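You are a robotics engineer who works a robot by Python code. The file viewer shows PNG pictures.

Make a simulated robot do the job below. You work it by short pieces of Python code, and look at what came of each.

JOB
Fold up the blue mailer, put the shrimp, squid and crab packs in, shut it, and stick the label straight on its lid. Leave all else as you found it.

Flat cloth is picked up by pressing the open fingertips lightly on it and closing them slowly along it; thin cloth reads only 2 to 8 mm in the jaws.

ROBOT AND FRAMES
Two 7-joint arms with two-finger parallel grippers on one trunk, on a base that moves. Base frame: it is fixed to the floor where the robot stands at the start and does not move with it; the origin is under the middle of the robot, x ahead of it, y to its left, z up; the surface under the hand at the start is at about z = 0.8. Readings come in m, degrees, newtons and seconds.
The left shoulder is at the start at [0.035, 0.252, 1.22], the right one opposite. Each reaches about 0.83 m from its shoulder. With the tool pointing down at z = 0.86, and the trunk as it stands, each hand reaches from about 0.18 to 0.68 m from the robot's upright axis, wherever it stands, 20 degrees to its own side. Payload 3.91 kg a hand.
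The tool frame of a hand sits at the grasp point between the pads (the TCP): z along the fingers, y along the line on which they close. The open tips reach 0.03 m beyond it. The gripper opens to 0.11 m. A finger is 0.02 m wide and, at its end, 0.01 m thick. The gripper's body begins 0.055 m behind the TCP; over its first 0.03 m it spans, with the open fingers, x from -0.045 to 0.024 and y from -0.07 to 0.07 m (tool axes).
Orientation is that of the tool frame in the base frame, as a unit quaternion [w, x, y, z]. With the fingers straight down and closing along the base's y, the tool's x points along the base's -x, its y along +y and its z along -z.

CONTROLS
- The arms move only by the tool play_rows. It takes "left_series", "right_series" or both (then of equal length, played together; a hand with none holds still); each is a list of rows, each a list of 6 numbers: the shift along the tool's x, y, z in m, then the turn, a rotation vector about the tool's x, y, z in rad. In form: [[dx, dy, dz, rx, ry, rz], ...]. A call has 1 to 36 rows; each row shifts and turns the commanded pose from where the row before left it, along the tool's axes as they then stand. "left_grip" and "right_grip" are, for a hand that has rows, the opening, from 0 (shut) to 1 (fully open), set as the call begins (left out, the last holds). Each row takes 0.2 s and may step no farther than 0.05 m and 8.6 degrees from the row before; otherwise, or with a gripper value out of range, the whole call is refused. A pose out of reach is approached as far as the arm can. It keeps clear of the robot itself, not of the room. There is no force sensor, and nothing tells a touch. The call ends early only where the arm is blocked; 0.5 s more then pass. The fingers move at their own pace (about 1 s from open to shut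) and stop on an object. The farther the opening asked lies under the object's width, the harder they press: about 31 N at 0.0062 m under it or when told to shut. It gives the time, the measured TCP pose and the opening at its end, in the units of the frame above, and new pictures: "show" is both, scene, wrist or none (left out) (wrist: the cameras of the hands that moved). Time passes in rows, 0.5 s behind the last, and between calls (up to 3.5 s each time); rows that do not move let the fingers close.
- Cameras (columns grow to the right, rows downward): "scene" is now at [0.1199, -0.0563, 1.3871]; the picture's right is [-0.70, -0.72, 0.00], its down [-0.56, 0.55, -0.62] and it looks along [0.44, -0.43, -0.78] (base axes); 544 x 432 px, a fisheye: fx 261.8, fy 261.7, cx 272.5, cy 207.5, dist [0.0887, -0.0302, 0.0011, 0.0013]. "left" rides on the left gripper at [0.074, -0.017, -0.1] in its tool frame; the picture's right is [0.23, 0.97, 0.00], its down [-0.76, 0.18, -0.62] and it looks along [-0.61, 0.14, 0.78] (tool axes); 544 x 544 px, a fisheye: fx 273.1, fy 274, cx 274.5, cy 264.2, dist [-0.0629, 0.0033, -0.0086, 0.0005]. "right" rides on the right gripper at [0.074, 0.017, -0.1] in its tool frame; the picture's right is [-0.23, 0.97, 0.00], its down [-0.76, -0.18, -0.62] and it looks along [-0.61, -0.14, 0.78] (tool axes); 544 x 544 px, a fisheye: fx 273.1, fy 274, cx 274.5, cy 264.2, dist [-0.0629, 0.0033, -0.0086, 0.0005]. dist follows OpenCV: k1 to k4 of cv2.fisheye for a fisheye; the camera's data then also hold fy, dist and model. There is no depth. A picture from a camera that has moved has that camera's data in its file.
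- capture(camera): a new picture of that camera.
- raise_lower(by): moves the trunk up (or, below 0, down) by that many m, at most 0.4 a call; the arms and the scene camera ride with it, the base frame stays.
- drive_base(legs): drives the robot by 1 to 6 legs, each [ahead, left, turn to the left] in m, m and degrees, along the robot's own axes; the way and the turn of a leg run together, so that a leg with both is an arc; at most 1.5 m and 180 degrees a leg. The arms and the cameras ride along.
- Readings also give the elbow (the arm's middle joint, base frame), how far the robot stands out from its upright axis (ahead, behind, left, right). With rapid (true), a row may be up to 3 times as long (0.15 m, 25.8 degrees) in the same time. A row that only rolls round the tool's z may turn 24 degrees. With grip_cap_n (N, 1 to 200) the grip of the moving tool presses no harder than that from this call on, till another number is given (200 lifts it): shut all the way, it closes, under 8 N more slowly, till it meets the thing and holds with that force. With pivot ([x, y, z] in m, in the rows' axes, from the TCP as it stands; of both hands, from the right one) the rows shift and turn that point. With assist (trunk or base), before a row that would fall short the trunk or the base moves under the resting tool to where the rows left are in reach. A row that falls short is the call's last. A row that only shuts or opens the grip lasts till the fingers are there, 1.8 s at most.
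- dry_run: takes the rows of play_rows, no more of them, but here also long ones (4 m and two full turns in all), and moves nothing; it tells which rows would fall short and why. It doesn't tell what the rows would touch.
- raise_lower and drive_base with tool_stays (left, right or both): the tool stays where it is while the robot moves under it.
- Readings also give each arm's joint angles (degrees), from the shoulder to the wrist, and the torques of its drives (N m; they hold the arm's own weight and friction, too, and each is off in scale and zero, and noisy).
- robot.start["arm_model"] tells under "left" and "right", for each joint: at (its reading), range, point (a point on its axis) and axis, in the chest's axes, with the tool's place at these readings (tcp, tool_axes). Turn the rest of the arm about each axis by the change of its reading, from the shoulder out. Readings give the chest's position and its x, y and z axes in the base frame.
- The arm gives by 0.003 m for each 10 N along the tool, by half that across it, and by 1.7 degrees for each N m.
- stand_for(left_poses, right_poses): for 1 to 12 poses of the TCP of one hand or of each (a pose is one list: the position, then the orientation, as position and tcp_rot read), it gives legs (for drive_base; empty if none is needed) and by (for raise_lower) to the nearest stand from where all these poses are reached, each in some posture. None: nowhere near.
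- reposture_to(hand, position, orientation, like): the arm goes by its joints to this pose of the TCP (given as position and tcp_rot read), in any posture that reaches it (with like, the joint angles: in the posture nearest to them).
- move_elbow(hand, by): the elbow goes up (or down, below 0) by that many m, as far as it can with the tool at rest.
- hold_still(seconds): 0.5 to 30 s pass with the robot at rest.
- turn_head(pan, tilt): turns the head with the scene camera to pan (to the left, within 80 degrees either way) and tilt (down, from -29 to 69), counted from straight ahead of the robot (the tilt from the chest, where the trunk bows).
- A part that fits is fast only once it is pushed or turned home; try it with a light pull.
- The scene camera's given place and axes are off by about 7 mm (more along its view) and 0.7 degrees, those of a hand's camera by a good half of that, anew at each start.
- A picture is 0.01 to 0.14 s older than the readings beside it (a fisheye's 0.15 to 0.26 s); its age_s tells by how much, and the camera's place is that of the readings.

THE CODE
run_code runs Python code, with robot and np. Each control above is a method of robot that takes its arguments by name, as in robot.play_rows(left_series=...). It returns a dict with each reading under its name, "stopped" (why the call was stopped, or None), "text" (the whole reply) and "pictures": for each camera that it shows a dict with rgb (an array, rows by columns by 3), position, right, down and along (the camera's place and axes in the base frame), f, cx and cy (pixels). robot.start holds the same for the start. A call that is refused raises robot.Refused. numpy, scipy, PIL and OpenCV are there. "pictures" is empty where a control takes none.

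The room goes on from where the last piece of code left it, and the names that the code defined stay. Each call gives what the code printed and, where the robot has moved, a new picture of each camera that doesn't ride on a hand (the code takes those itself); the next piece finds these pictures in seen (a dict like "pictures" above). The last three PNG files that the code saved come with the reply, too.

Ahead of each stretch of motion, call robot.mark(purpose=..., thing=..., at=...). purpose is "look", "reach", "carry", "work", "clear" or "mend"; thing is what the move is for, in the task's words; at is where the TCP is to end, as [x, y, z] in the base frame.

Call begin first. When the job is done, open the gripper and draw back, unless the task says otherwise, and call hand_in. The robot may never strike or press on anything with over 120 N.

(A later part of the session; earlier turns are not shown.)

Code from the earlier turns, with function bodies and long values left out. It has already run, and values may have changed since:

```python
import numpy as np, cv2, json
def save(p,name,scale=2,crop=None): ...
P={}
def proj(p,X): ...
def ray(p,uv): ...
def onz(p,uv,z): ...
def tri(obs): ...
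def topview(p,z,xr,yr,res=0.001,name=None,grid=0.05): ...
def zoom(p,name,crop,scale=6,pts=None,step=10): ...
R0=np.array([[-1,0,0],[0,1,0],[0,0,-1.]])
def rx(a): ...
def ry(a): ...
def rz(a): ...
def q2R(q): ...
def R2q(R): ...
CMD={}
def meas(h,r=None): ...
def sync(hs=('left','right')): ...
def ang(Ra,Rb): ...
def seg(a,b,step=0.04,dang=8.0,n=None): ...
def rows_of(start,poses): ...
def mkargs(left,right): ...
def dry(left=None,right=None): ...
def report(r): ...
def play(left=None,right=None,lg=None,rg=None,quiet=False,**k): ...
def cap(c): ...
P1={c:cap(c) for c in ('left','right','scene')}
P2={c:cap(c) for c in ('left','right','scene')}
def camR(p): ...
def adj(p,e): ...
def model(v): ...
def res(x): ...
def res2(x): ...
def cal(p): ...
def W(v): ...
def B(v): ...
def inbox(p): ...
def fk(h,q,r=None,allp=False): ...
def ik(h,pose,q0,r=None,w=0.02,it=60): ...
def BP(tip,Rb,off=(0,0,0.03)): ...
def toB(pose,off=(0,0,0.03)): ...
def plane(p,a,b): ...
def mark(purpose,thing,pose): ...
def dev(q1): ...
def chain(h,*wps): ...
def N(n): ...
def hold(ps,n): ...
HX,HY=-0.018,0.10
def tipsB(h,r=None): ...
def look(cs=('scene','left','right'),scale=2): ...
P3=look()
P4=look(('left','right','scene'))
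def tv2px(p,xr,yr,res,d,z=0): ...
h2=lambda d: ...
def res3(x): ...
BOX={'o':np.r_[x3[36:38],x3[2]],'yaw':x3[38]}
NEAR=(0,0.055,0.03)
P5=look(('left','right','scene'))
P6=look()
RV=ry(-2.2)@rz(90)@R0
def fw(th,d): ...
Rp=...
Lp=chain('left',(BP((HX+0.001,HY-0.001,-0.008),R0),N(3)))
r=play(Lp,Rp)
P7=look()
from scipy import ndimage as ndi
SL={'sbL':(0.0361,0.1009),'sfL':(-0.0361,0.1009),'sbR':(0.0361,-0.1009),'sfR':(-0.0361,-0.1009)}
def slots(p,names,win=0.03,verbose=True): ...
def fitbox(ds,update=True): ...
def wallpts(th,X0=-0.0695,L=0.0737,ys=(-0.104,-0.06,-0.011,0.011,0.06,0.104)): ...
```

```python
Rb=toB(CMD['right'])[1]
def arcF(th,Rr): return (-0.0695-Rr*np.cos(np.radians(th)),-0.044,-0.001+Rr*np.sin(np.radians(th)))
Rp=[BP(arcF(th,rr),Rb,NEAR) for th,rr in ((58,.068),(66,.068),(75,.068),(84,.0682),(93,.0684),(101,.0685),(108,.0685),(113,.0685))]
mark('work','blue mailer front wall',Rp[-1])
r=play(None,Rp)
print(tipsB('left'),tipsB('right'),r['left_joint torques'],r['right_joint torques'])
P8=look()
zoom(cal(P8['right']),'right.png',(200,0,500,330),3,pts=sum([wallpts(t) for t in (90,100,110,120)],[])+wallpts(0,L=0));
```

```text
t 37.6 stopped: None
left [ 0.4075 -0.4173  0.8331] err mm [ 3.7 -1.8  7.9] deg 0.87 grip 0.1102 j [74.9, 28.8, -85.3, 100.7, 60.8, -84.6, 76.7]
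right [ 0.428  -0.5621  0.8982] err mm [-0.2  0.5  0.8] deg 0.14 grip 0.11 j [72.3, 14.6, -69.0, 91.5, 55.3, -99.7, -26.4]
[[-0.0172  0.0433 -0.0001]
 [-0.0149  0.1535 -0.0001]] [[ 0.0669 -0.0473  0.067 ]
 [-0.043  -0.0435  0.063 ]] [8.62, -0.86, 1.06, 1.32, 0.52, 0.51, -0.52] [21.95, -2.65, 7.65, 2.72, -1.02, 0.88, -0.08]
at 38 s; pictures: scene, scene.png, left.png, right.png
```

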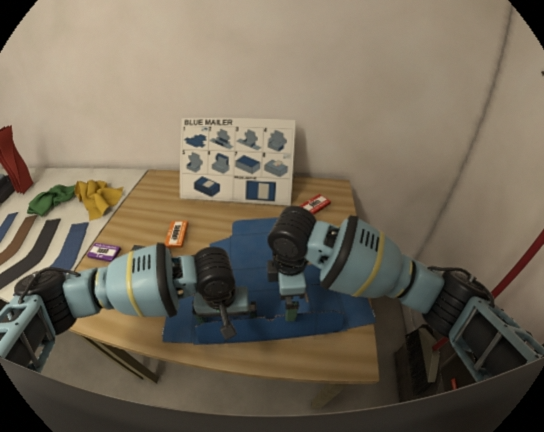

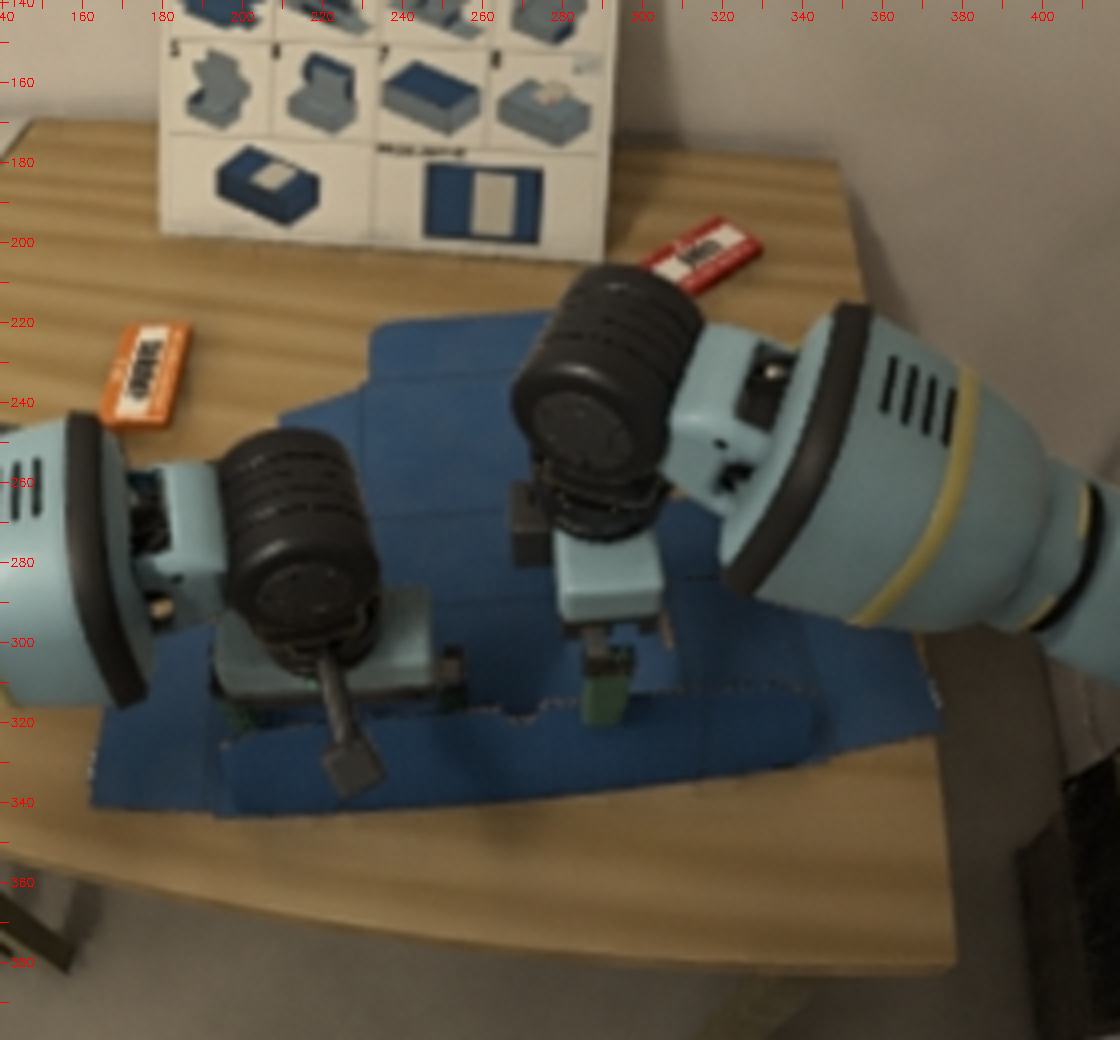

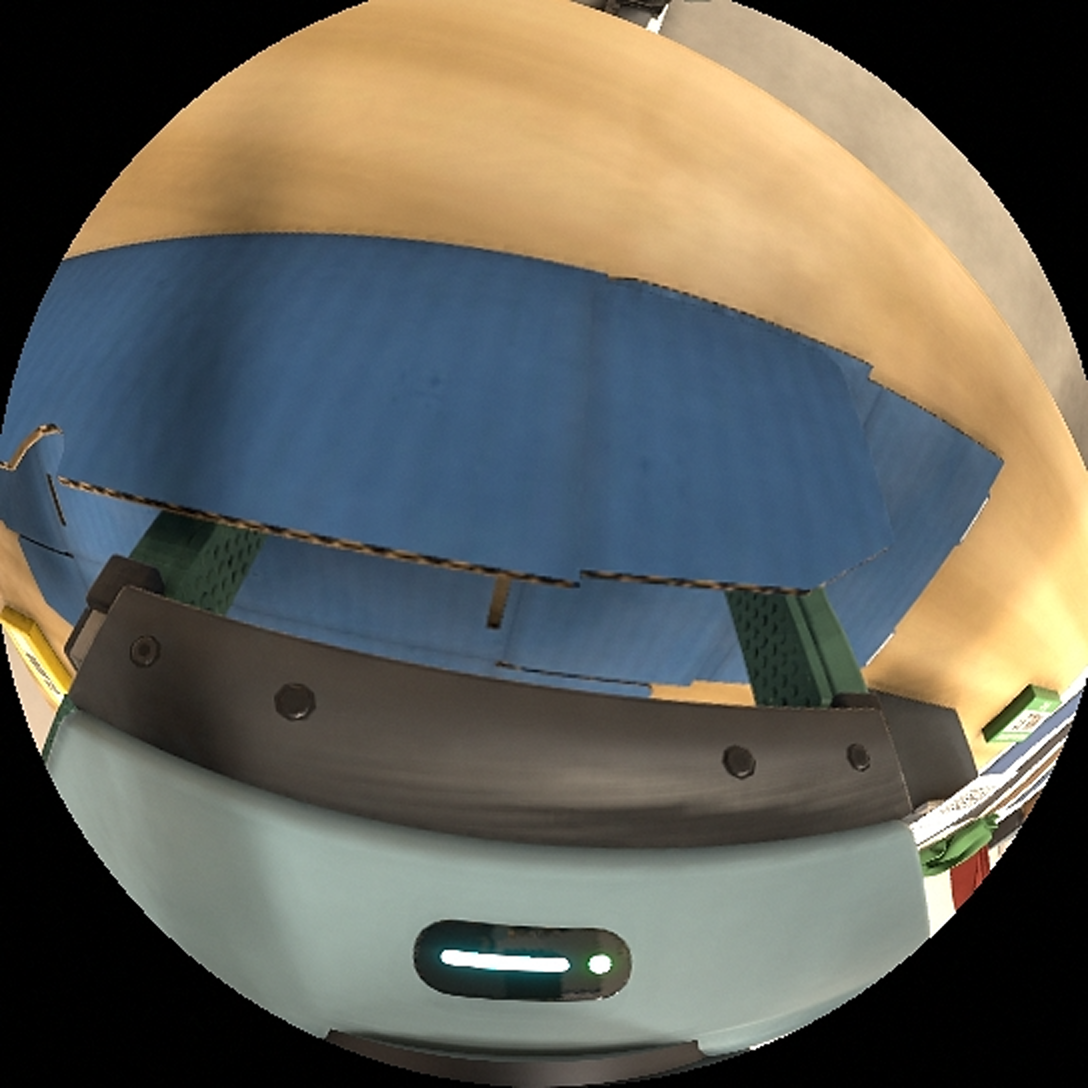

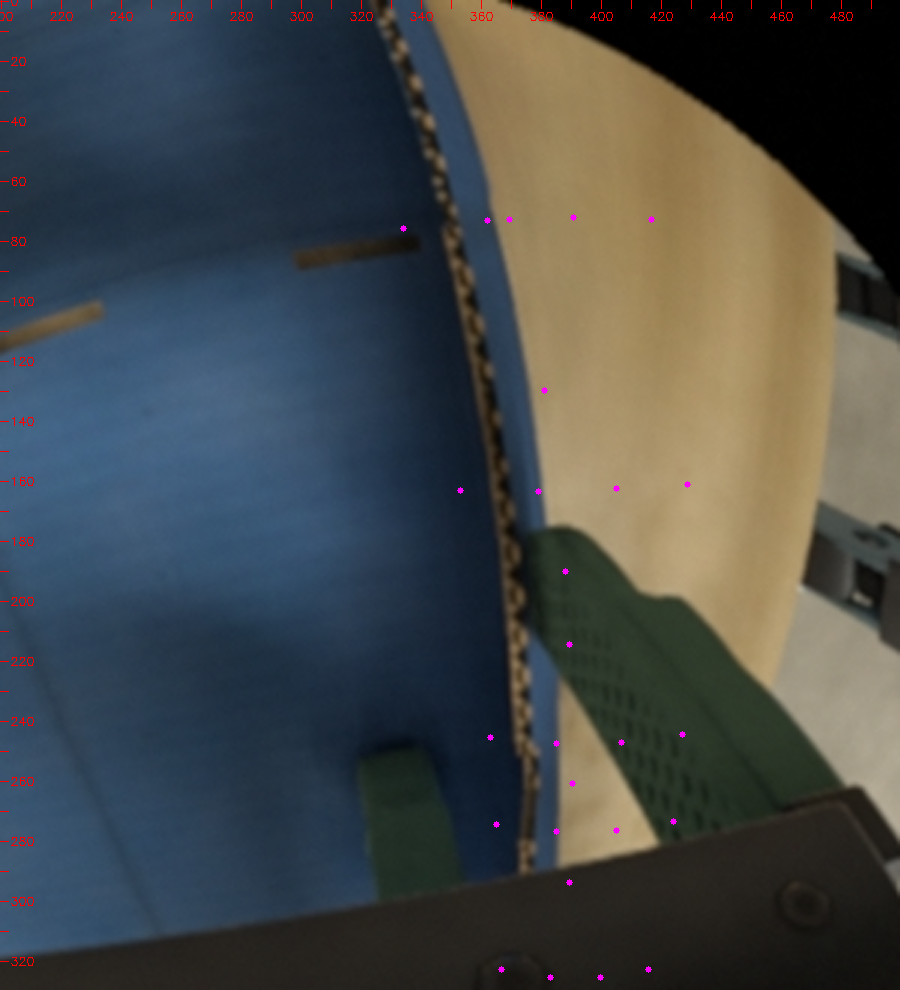

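```python
Rp=[BP(arcF(th,rr),Rb,NEAR) for th,rr in ((104,.0685),(92,.0685),(80,.068),(70,.068))]
mark('clear','blue mailer front wall',Rp[-1])
r=play(None,Rp)
print(tipsB('left'),tipsB('right'),r['left_joint torques'],r['right_joint torques'])
P9=look()
zoom(cal(P9['right']),'right.png',(150,0,450,330),3,pts=sum([wallpts(t) for t in (70,80,90,100)],[])+wallpts(0,L=0));
```

```text
t 39.0 stopped: None
left [ 0.4075 -0.4174  0.8331] err mm [ 3.7 -1.9  7.9] deg 0.8 grip 0.1102 j [74.9, 28.8, -85.3, 100.8, 60.8, -84.6, 76.7]
right [ 0.3793 -0.5602  0.8996] err mm [1.1 0.1 1.4] deg 0.29 grip 0.11 j [68.9, 17.9, -69.7, 103.5, 54.3, -102.9, -19.1]
[[-0.0173  0.0432 -0.0001]
 [-0.0149  0.1534 -0.0001]] [[ 0.0183 -0.0477  0.0687]
 [-0.0915 -0.0438  0.0641]] [9.03, -1.3, 1.04, 1.24, 0.56, 0.49, -0.5] [18.76, -2.49, 7.39, 2.85, -0.31, 0.3, -0.15]
at 39 s; pictures: scene, scene.png, left.png, right.png
```

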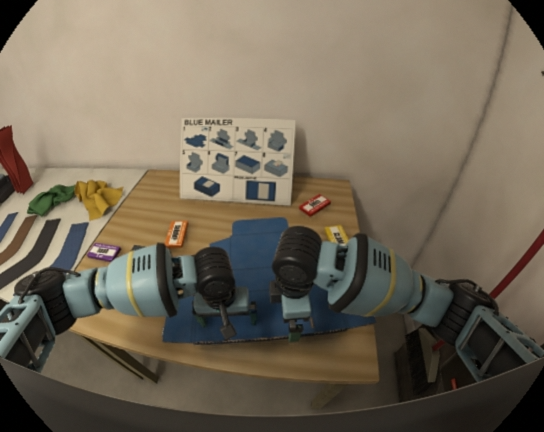

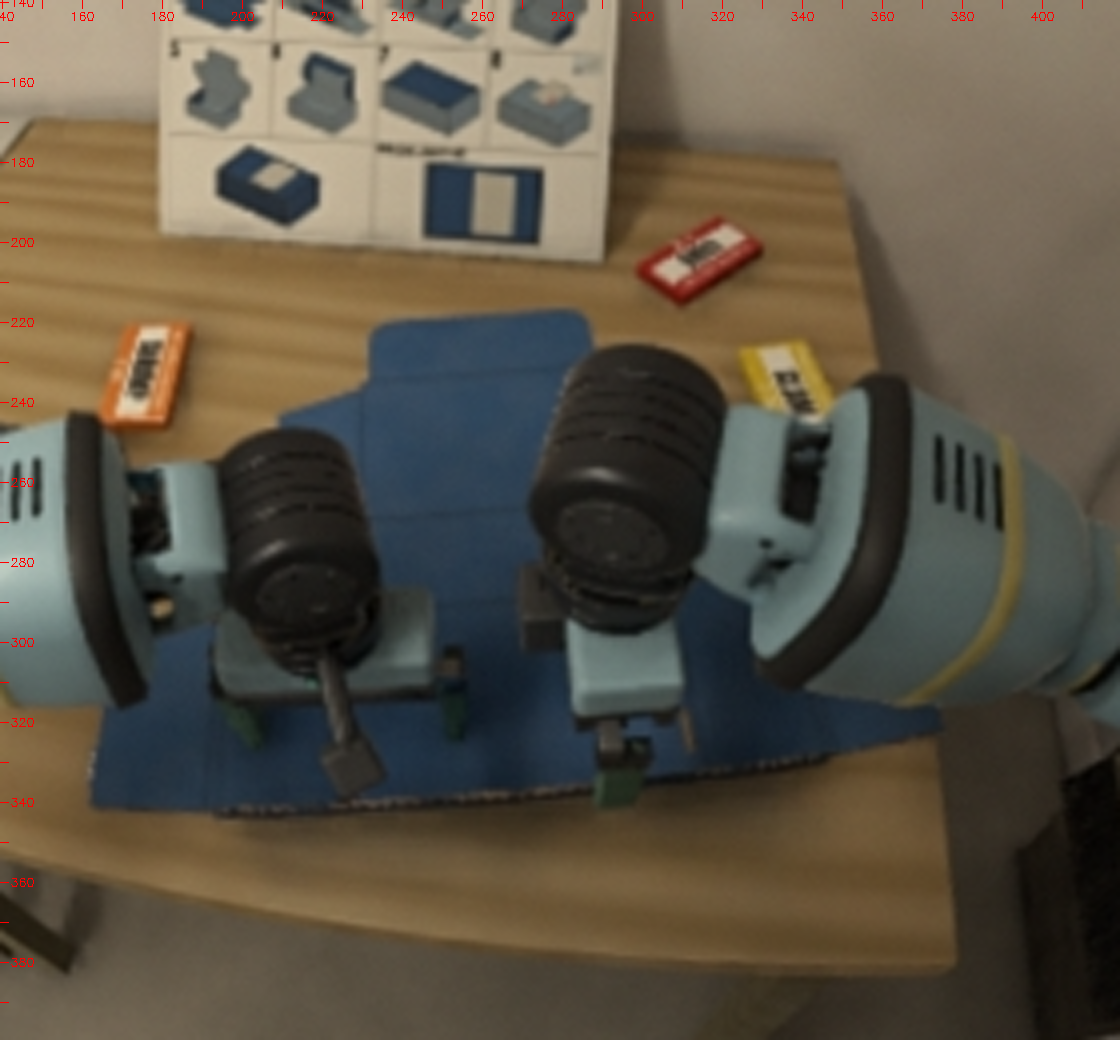

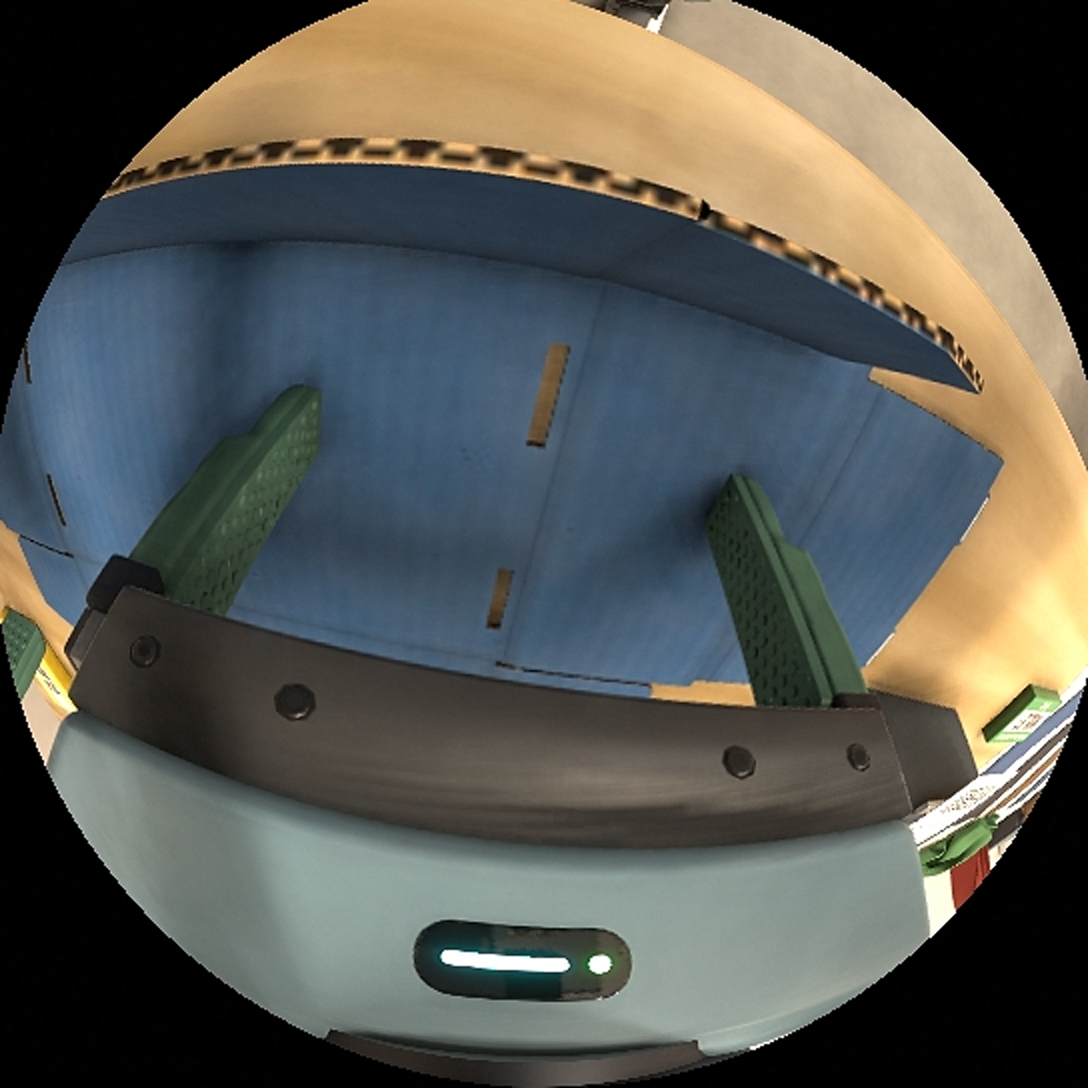

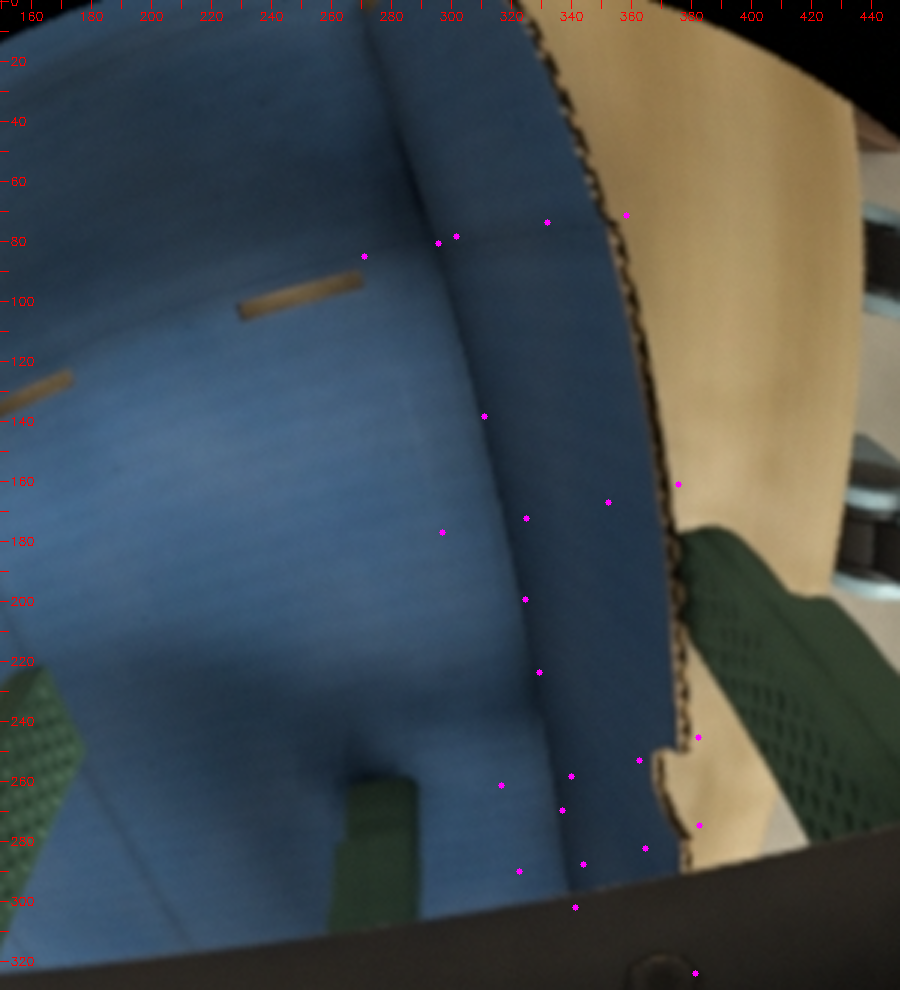

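```python
HX=0.008
pL=meas('left')
Lp=chain('left',((pL[0]+[0,0,0.006],CMD['left'][1]),N(2)),(BP((HX,HY,0.006),R0),N(2)),(BP((HX,HY,-0.008),R0),N(2)))
Rb=ry(-2.2)@rz(90)@R0
def arcO(th,Rr,off=0.0015):
    t=np.radians(th);return (-0.0695-Rr*np.cos(t)-off*np.sin(t),-0.044,-0.001+Rr*np.sin(t)-off*np.cos(t))
Rp=[CMD['right']]*5+[BP(arcO(th,rr),Rb,NEAR) for th,rr in ((78,.066),(90,.064),(102,.063),(113,.063),(123,.063),(131,.063),(137,.063),(139,.063),(139,.063),(139,.063))]
dry(Lp,Rp)
mark('work','blue mailer front wall',Rp[-1])
r=play(Lp,Rp)
print(tipsB('left'),tipsB('right'),r['left_joint torques'],r['right_joint torques'])
P10={c:cap(c) for c in ('left','right')}
Rp=[BP(arcO(th,rr),Rb,NEAR) for th,rr in ((128,.063),(114,.063),(100,.065),(88,.068),(77,.072))]
mark('clear','blue mailer front wall',Rp[-1])
r=play(None,Rp)
print(tipsB('left'),tipsB('right'),r['left_joint torques'],r['right_joint torques'])
P11=look()
fitbox([slots(P11['left'],SL),slots(P11['right'],SL)])
zoom(cal(P10['right']),'scene.png',(150,0,480,330),3,pts=sum([wallpts(t) for t in (120,130,140,150)],[])+wallpts(0,L=0));
zoom(cal(P11['right']),'right.png',(150,0,450,330),3,pts=sum([wallpts(t) for t in (70,80,90,100)],[])+wallpts(0,L=0));
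```

```text
every row is in reach
t 42.0 stopped: None
left [ 0.4324 -0.4174  0.8327] err mm [ 0.5 -0.6  7.5] deg 0.15 grip 0.1102 j [75.5, 27.4, -83.8, 95.1, 62.2, -84.2, 73.3]
right [ 0.4483 -0.561   0.8774] err mm [0.2 0.7 0.6] deg 0.18 grip 0.11 j [72.2, 12.8, -69.9, 84.9, 53.9, -95.8, -31.9]
[[ 0.0085  0.0443 -0.0005]
 [ 0.0087  0.1545 -0.0005]] [[ 0.0873 -0.0434  0.0465]
 [-0.0226 -0.0432  0.042 ]] [11.05, -1.0, 2.45, -0.23, -0.36, 0.96, -0.11] [20.71, -2.01, 7.24, 3.77, -0.28, 0.2, -0.08]
t 43.5 stopped: None
left [ 0.4324 -0.4174  0.8327] err mm [ 0.5 -0.6  7.5] deg 0.15 grip 0.1102 j [75.3, 27.4, -83.9, 94.9, 62.2, -84.1, 73.2]
right [ 0.3827 -0.559   0.9044] err mm [-1.2 -0.3  0.3] deg 0.32 grip 0.11 j [70.1, 17.6, -70.3, 102.5, 55.2, -102.2, -21.1]
[[ 0.0085  0.0443 -0.0005]
 [ 0.0087  0.1545 -0.0005]] [[ 0.0217 -0.0443  0.0736]
 [-0.0882 -0.0443  0.0688]] [11.28, -1.03, 2.26, 0.0, -0.37, 0.85, -0.09] [19.47, -2.49, 7.5, 2.89, -0.14, 0.09, -0.16]
left {'sbL': [0.0466, 0.0999, 0.0294, 0.0053], 'sfL': [-0.0254, 0.099, 0.0291, 0.0054], 'sbR': [0.0496, -0.1013, 0.0288, 0.0065]}
right {'sbR': [0.0464, -0.099, 0.0291, 0.0058], 'sfR': [-0.0256, -0.0999, 0.0294, 0.006]}
shift [ 0.011  -0.0001] turn 0.28 res 0.002
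at 43 s; pictures: scene, left.png, scene.png, right.png
```

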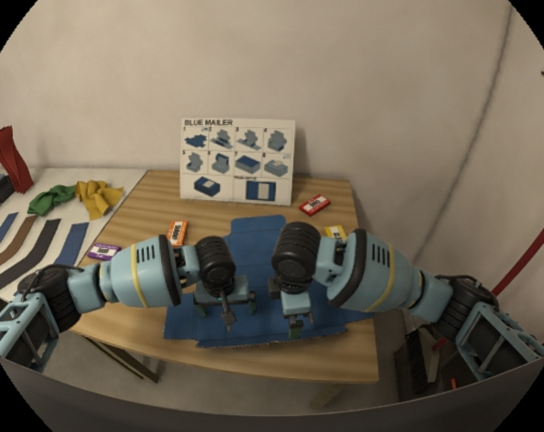

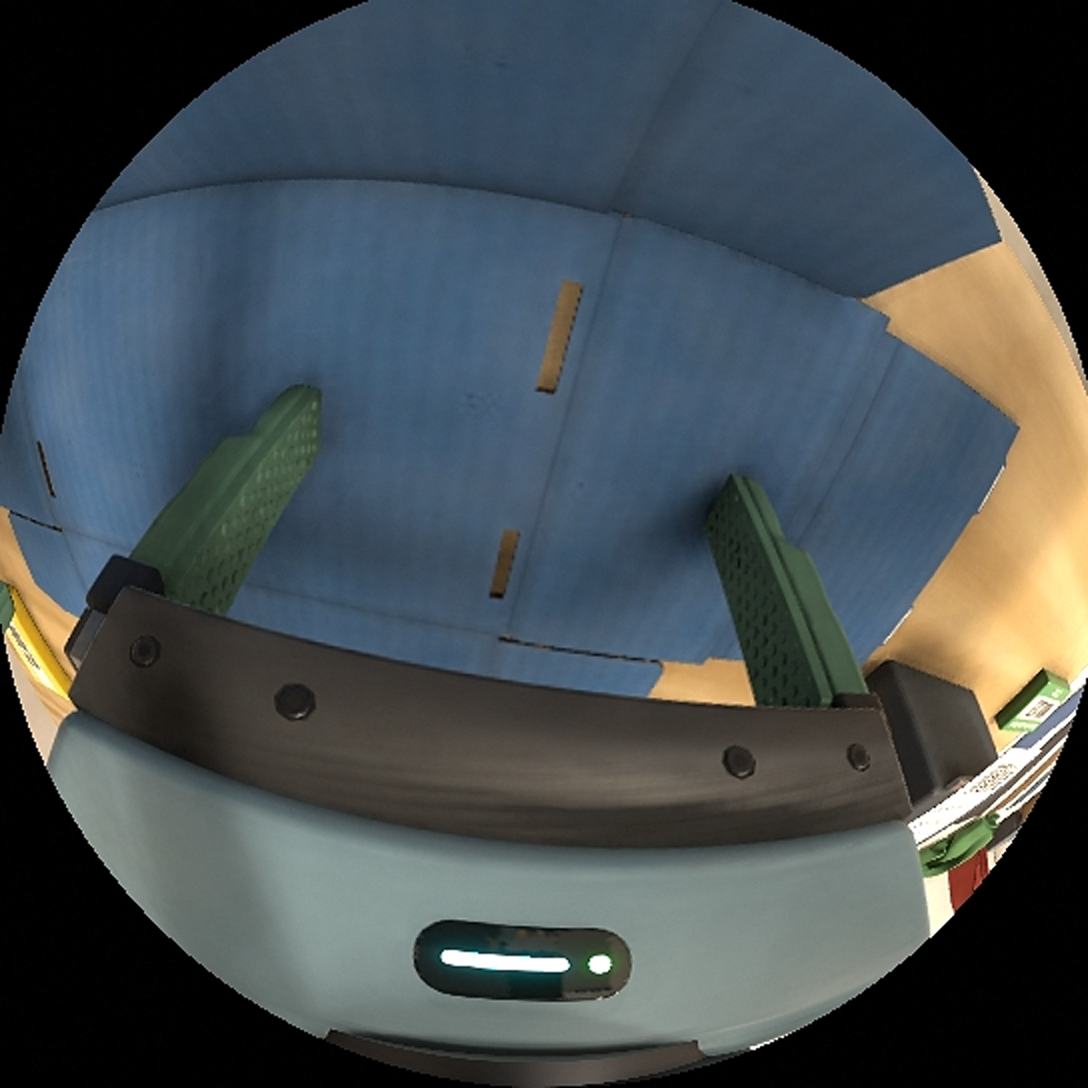

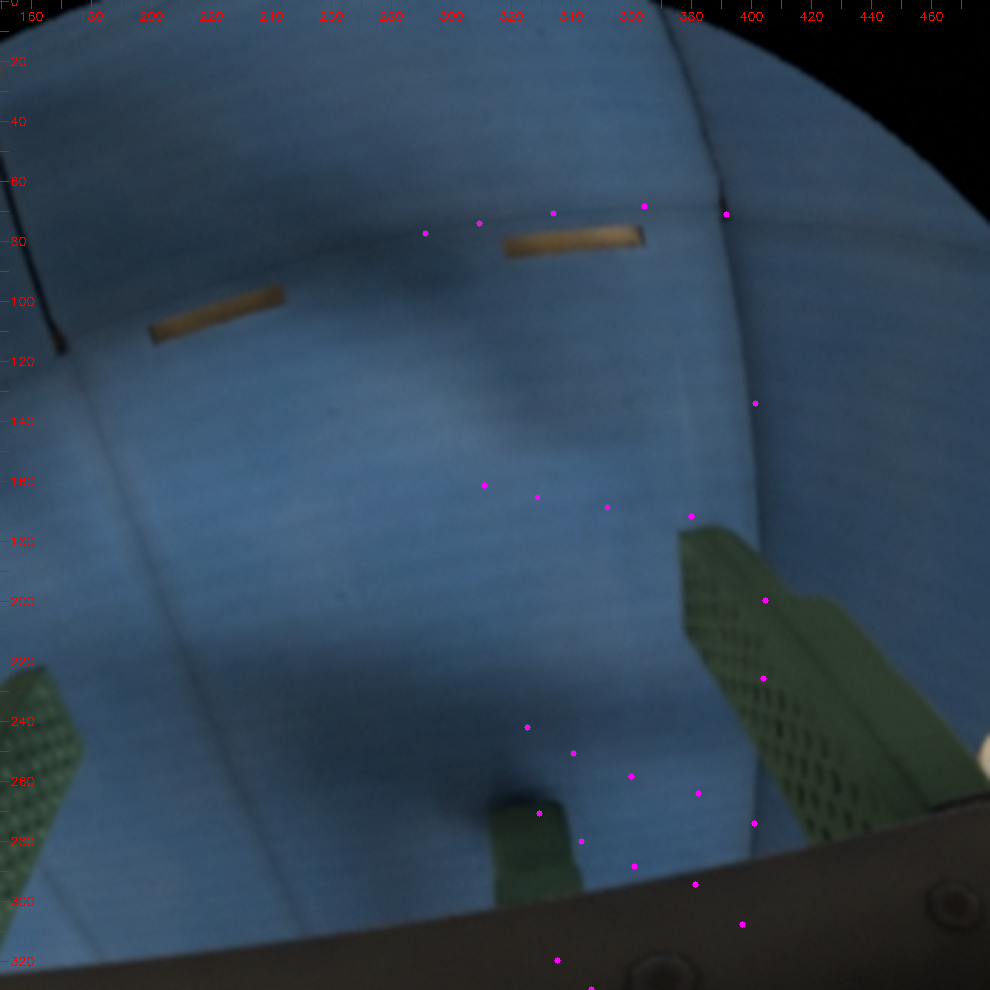

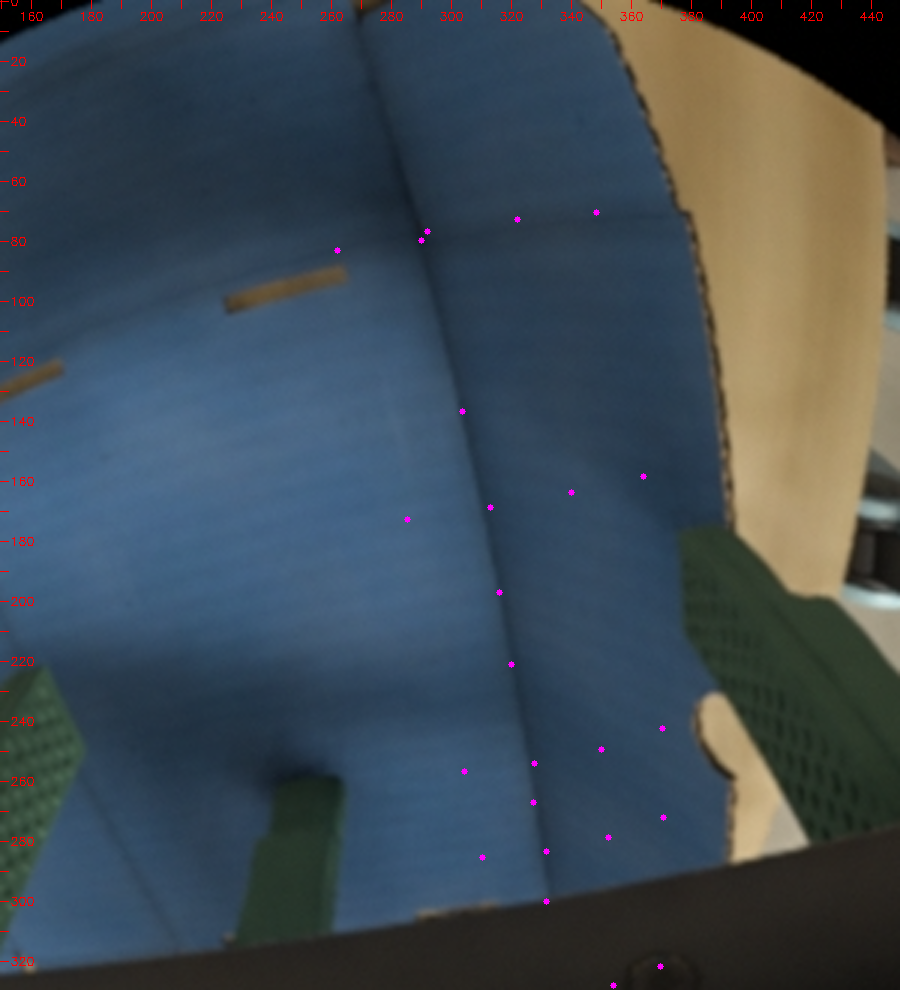

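```python
def wallang(p,uv,X0=-0.0695,L=0.0737):
    "angle of a wall whose top edge passes through pixel uv"
    q=inbox(p);d=ray(q,uv)[0];c=q['position'];best=[]
    A=d[0]**2+d[2]**2;Bq=2*((c[0]-X0)*d[0]+(c[2]+0.001)*d[2]);C=(c[0]-X0)**2+(c[2]+0.001)**2-L*L
    t=(-Bq-np.sqrt(max(Bq*Bq-4*A*C,0)))/(2*A);x=c+t*d
    return round(np.degrees(np.arctan2(x[2]+0.001,np.sign(X0)*(x[0]-X0))),1),x.round(4)
print(wallang(P11['right'],(379,75)),wallang(P11['right'],(391,150)))
HX=0.03
Lp=chain('left',((meas('left')[0]+[0,0,0.006],CMD['left'][1]),N(2)),(BP((HX,HY,0.006),R0),N(2)),(BP((HX,HY,-0.008),R0),N(2)))
Rp=chain('right',(BP((-0.124,-0.044,0.069),Rb,NEAR),N(3)),(BP((-0.124,-0.044,0.046),Rb,NEAR),N(3)))
Rp+=[BP((-0.11,-0.044,0.047),Rb,NEAR),BP((-0.097,-0.044,0.053),Rb,NEAR)]+[BP(arcO(th,rr),Rb,NEAR) for th,rr in ((78,.061),(90,.061),(102,.061),(114,.061),(126,.061),(137,.061),(146,.061),(152,.061),(153,.061))]
dry(Lp,Rp)
mark('mend','blue mailer front wall',Rp[-1])
r=play(Lp,Rp)
print(tipsB('left'),tipsB('right'),r['left_joint torques'],r['right_joint torques'])
P12=look()
print(slots(P12['right'],SL),slots(P12['left'],SL))
zoom(cal(P12['right']),'right.png',(150,0,480,330),3,pts=sum([wallpts(t) for t in (140,150,160)],[])+wallpts(0,L=0));
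```

```text
(np.float64(55.0), array([-0.1117, -0.1011,  0.0594])) (np.float64(54.4), array([-0.1124, -0.0601,  0.0589]))
every row is in reach
t 47.3 stopped: None
left [ 0.4638 -0.4188  0.8317] err mm [-0.6 -0.5  6.5] deg 0.38 grip 0.1101 j [77.5, 25.1, -83.9, 87.2, 64.4, -82.5, 68.1]
right [ 0.4637 -0.5614  0.8671] err mm [-2.7  1.1  3.8] deg 1.66 grip 0.11 j [75.4, 11.1, -73.3, 77.5, 58.2, -92.2, -35.0]
[[ 0.0291  0.0444 -0.0015]
 [ 0.0299  0.1545 -0.0015]] [[ 0.0906 -0.0428  0.0344]
 [-0.0194 -0.0433  0.0333]] [10.21, -0.9, 1.26, 0.49, 0.42, 0.59, 0.15] [19.64, -1.33, 5.62, -0.1, -2.53, 2.12, -0.07]
right {'sbR': [0.0386, -0.0998, 0.0285, 0.0048]}
left {'sbL': [0.0361, 0.1002, 0.0288, 0.0054]}
{'sbR': (np.float64(0.03864999999999999), np.float64(-0.09977387622149837), np.float64(0.028499999999999998), np.float64(0.004847368421052631))} {'sbL': (np.float64(0.03609999999999999), np.float64(0.10024343257443083), np.float64(0.0288), np.float64(0.005353124999999999))}
at 48 s; pictures: scene, scene.png, left.png, right.png
```

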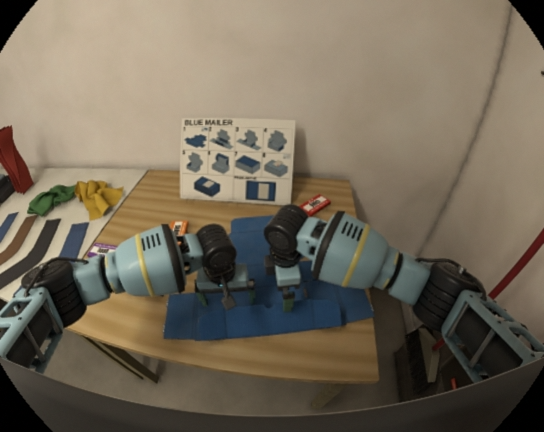

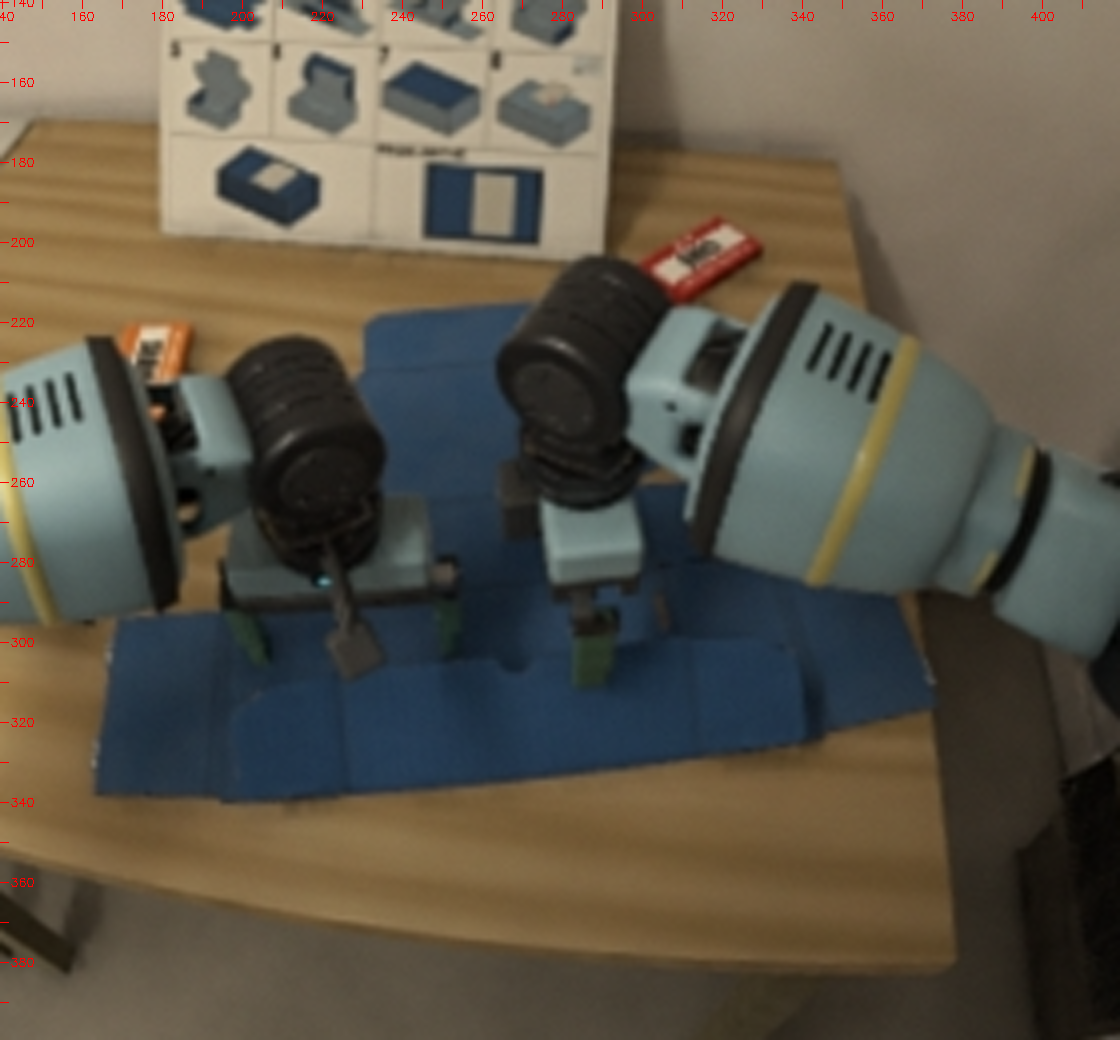

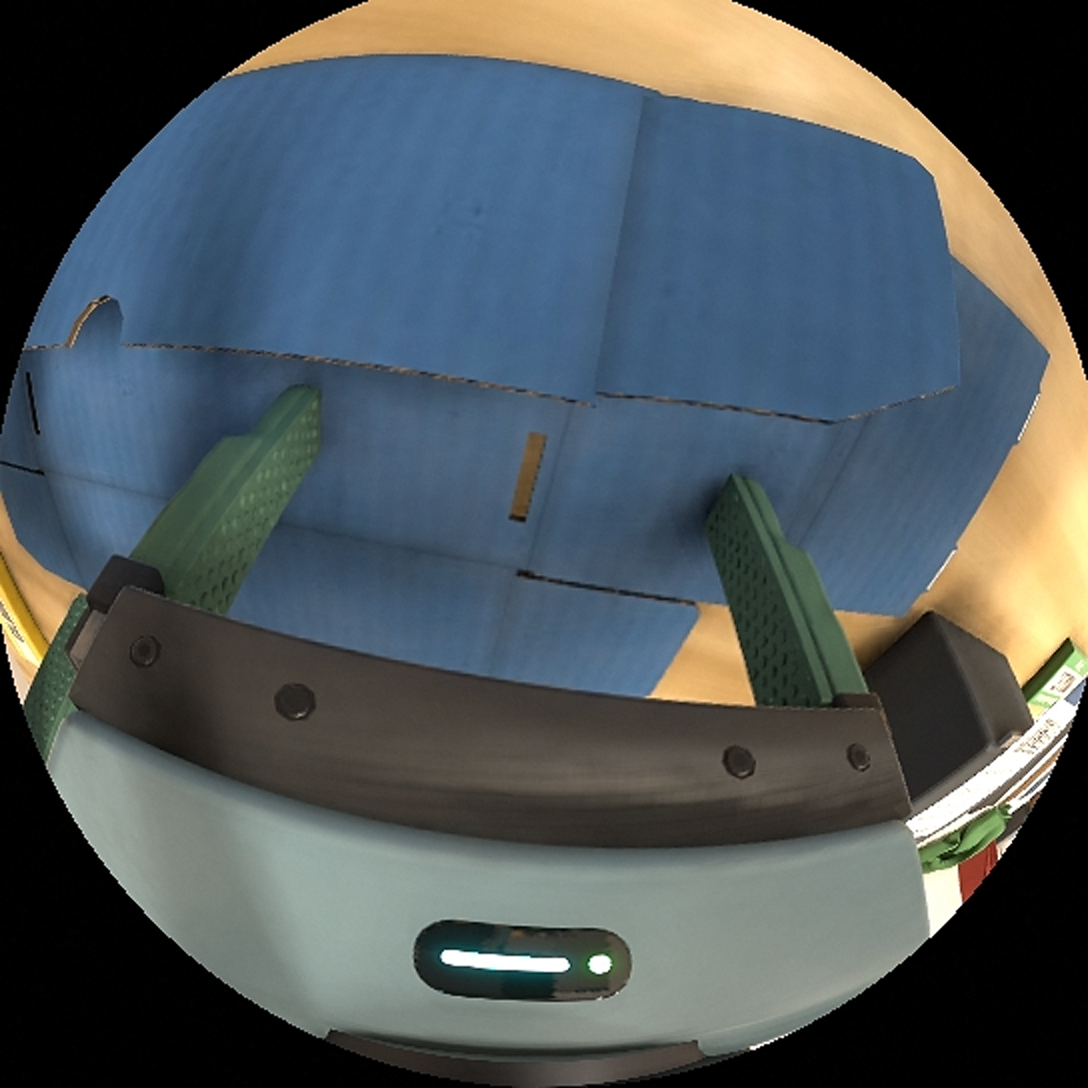

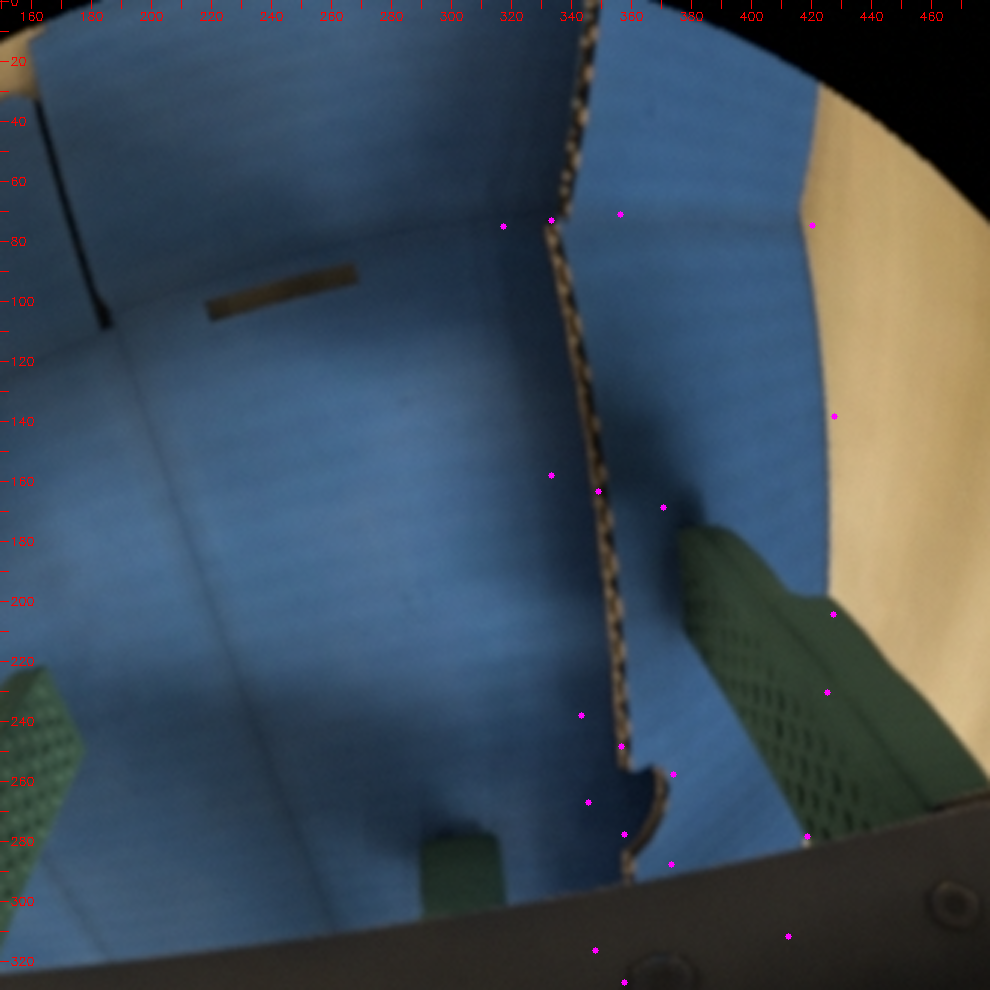

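```python
def force(h,rd,rd0,off):
    p,T,pts,axs=fk(h,rd[h+'_joint angles'],rd,True);c=p+T@np.array(off)
    J=np.cross(axs,c-pts);d=np.array(rd[h+'_joint torques'])-np.array(rd0[h+'_joint torques'])
    w=1/np.array([1.0,0.6,0.4,0.4,0.12,0.12,0.05])
    F=np.linalg.lstsq(J*w[:,None],d*w,rcond=None)[0]
    return (F@rz(BOX['yaw'])).round(1),(d-J@F).round(2)
print('exerted at 149',force('right',P12['right']['rd'],P10['right']['rd'],NEAR))
print('exerted at 115',force('right',P8['right']['rd'],P6['right']['rd'],NEAR))
print('exerted at 72',force('right',P9['right']['rd'],P11['right']['rd'],NEAR))
print(wallang(P12['right'],(333,76)),wallang(P12['right'],(349,165)),wallang(P12['left'],(297,203)))
zoom(P12['left'],'a.png',(250,20,544,250),4);
```

```text
exerted at 149 (array([ 10.1,   1.2, -13.9]), array([ 0.8 , -1.43, -0.07, -0.83,  0.03, -0.  , -0.06]))
exerted at 115 (array([ 3.5,  1.3, -0.4]), array([ 1.19, -0.69, -0.48,  0.31, -0.09, -0.06,  0.01]))
exerted at 72 (array([ 0.7,  0.5, -1.3]), array([-0.51,  0.02,  0.03,  0.19, -0.01,  0.02, -0.02]))
(np.float64(150.5), array([-0.0054, -0.1025,  0.0353])) (np.float64(150.2), array([-0.0056, -0.0591,  0.0357])) (np.float64(155.8), array([-0.0017,  0.1064,  0.0295]))
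at 48 s; pictures: a.png
```

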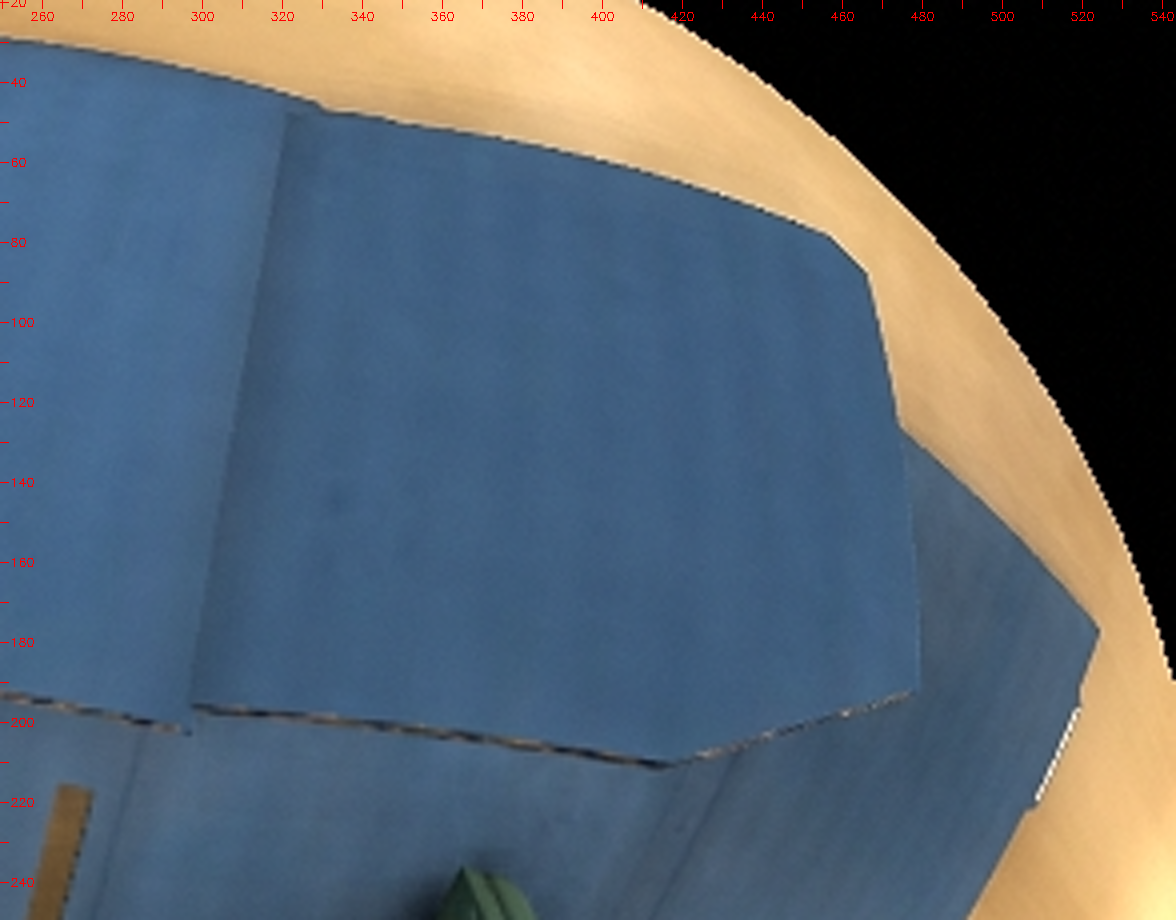

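```python
Rp=[BP(arcO(151,.061),Rb,NEAR)]*10+[BP(arcO(th,rr),Rb,NEAR) for th,rr in ((142,.061),(128,.061),(114,.061),(100,.061),(86,.061))]+[BP((-0.095,-0.044,0.058),Rb,NEAR),BP((-0.108,-0.044,0.056),Rb,NEAR)]
mark('work','blue mailer front wall',Rp[-1])
r=play(None,Rp)
print(tipsB('left'),tipsB('right'),r['left_joint torques'],r['right_joint torques'])
P13=look()
fitbox([slots(P13['left'],SL),slots(P13['right'],SL)])
zoom(cal(P13['right']),'right.png',(150,0,450,330),3,pts=sum([wallpts(t) for t in (70,80,90,100)],[])+wallpts(0,L=0));
```

```text
t 52.0 stopped: None
left [ 0.4639 -0.4189  0.8317] err mm [-0.5 -0.6  6.5] deg 0.28 grip 0.1101 j [77.3, 25.1, -83.9, 87.2, 64.5, -82.5, 68.1]
right [ 0.3748 -0.5576  0.892 ] err mm [0.5 1.1 0.7] deg 0.23 grip 0.11 j [71.6, 18.9, -74.7, 103.1, 56.7, -98.7, -19.3]
[[ 0.0294  0.0443 -0.0015]
 [ 0.0298  0.1544 -0.0015]] [[ 0.0024 -0.0429  0.0609]
 [-0.1075 -0.0431  0.0567]] [11.02, -0.89, 1.9, -0.16, -0.05, 0.76, 0.12] [18.72, -2.09, 7.53, 2.69, -0.08, 0.08, -0.17]
left {'sbL': [0.0373, 0.101, 0.0294, 0.0054], 'sfL': [-0.0354, 0.1005, 0.0291, 0.0054], 'sbR': [0.0394, -0.1018, 0.0264, 0.0055]}
right {'sbR': [0.035, -0.1002, 0.0285, 0.0057], 'sfR': [-0.0366, -0.1008, 0.0291, 0.0058]}
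shift [ 0.0008 -0.0001] turn -0.09 res 0.0027
at 52 s; pictures: scene, scene.png, left.png, right.png
```

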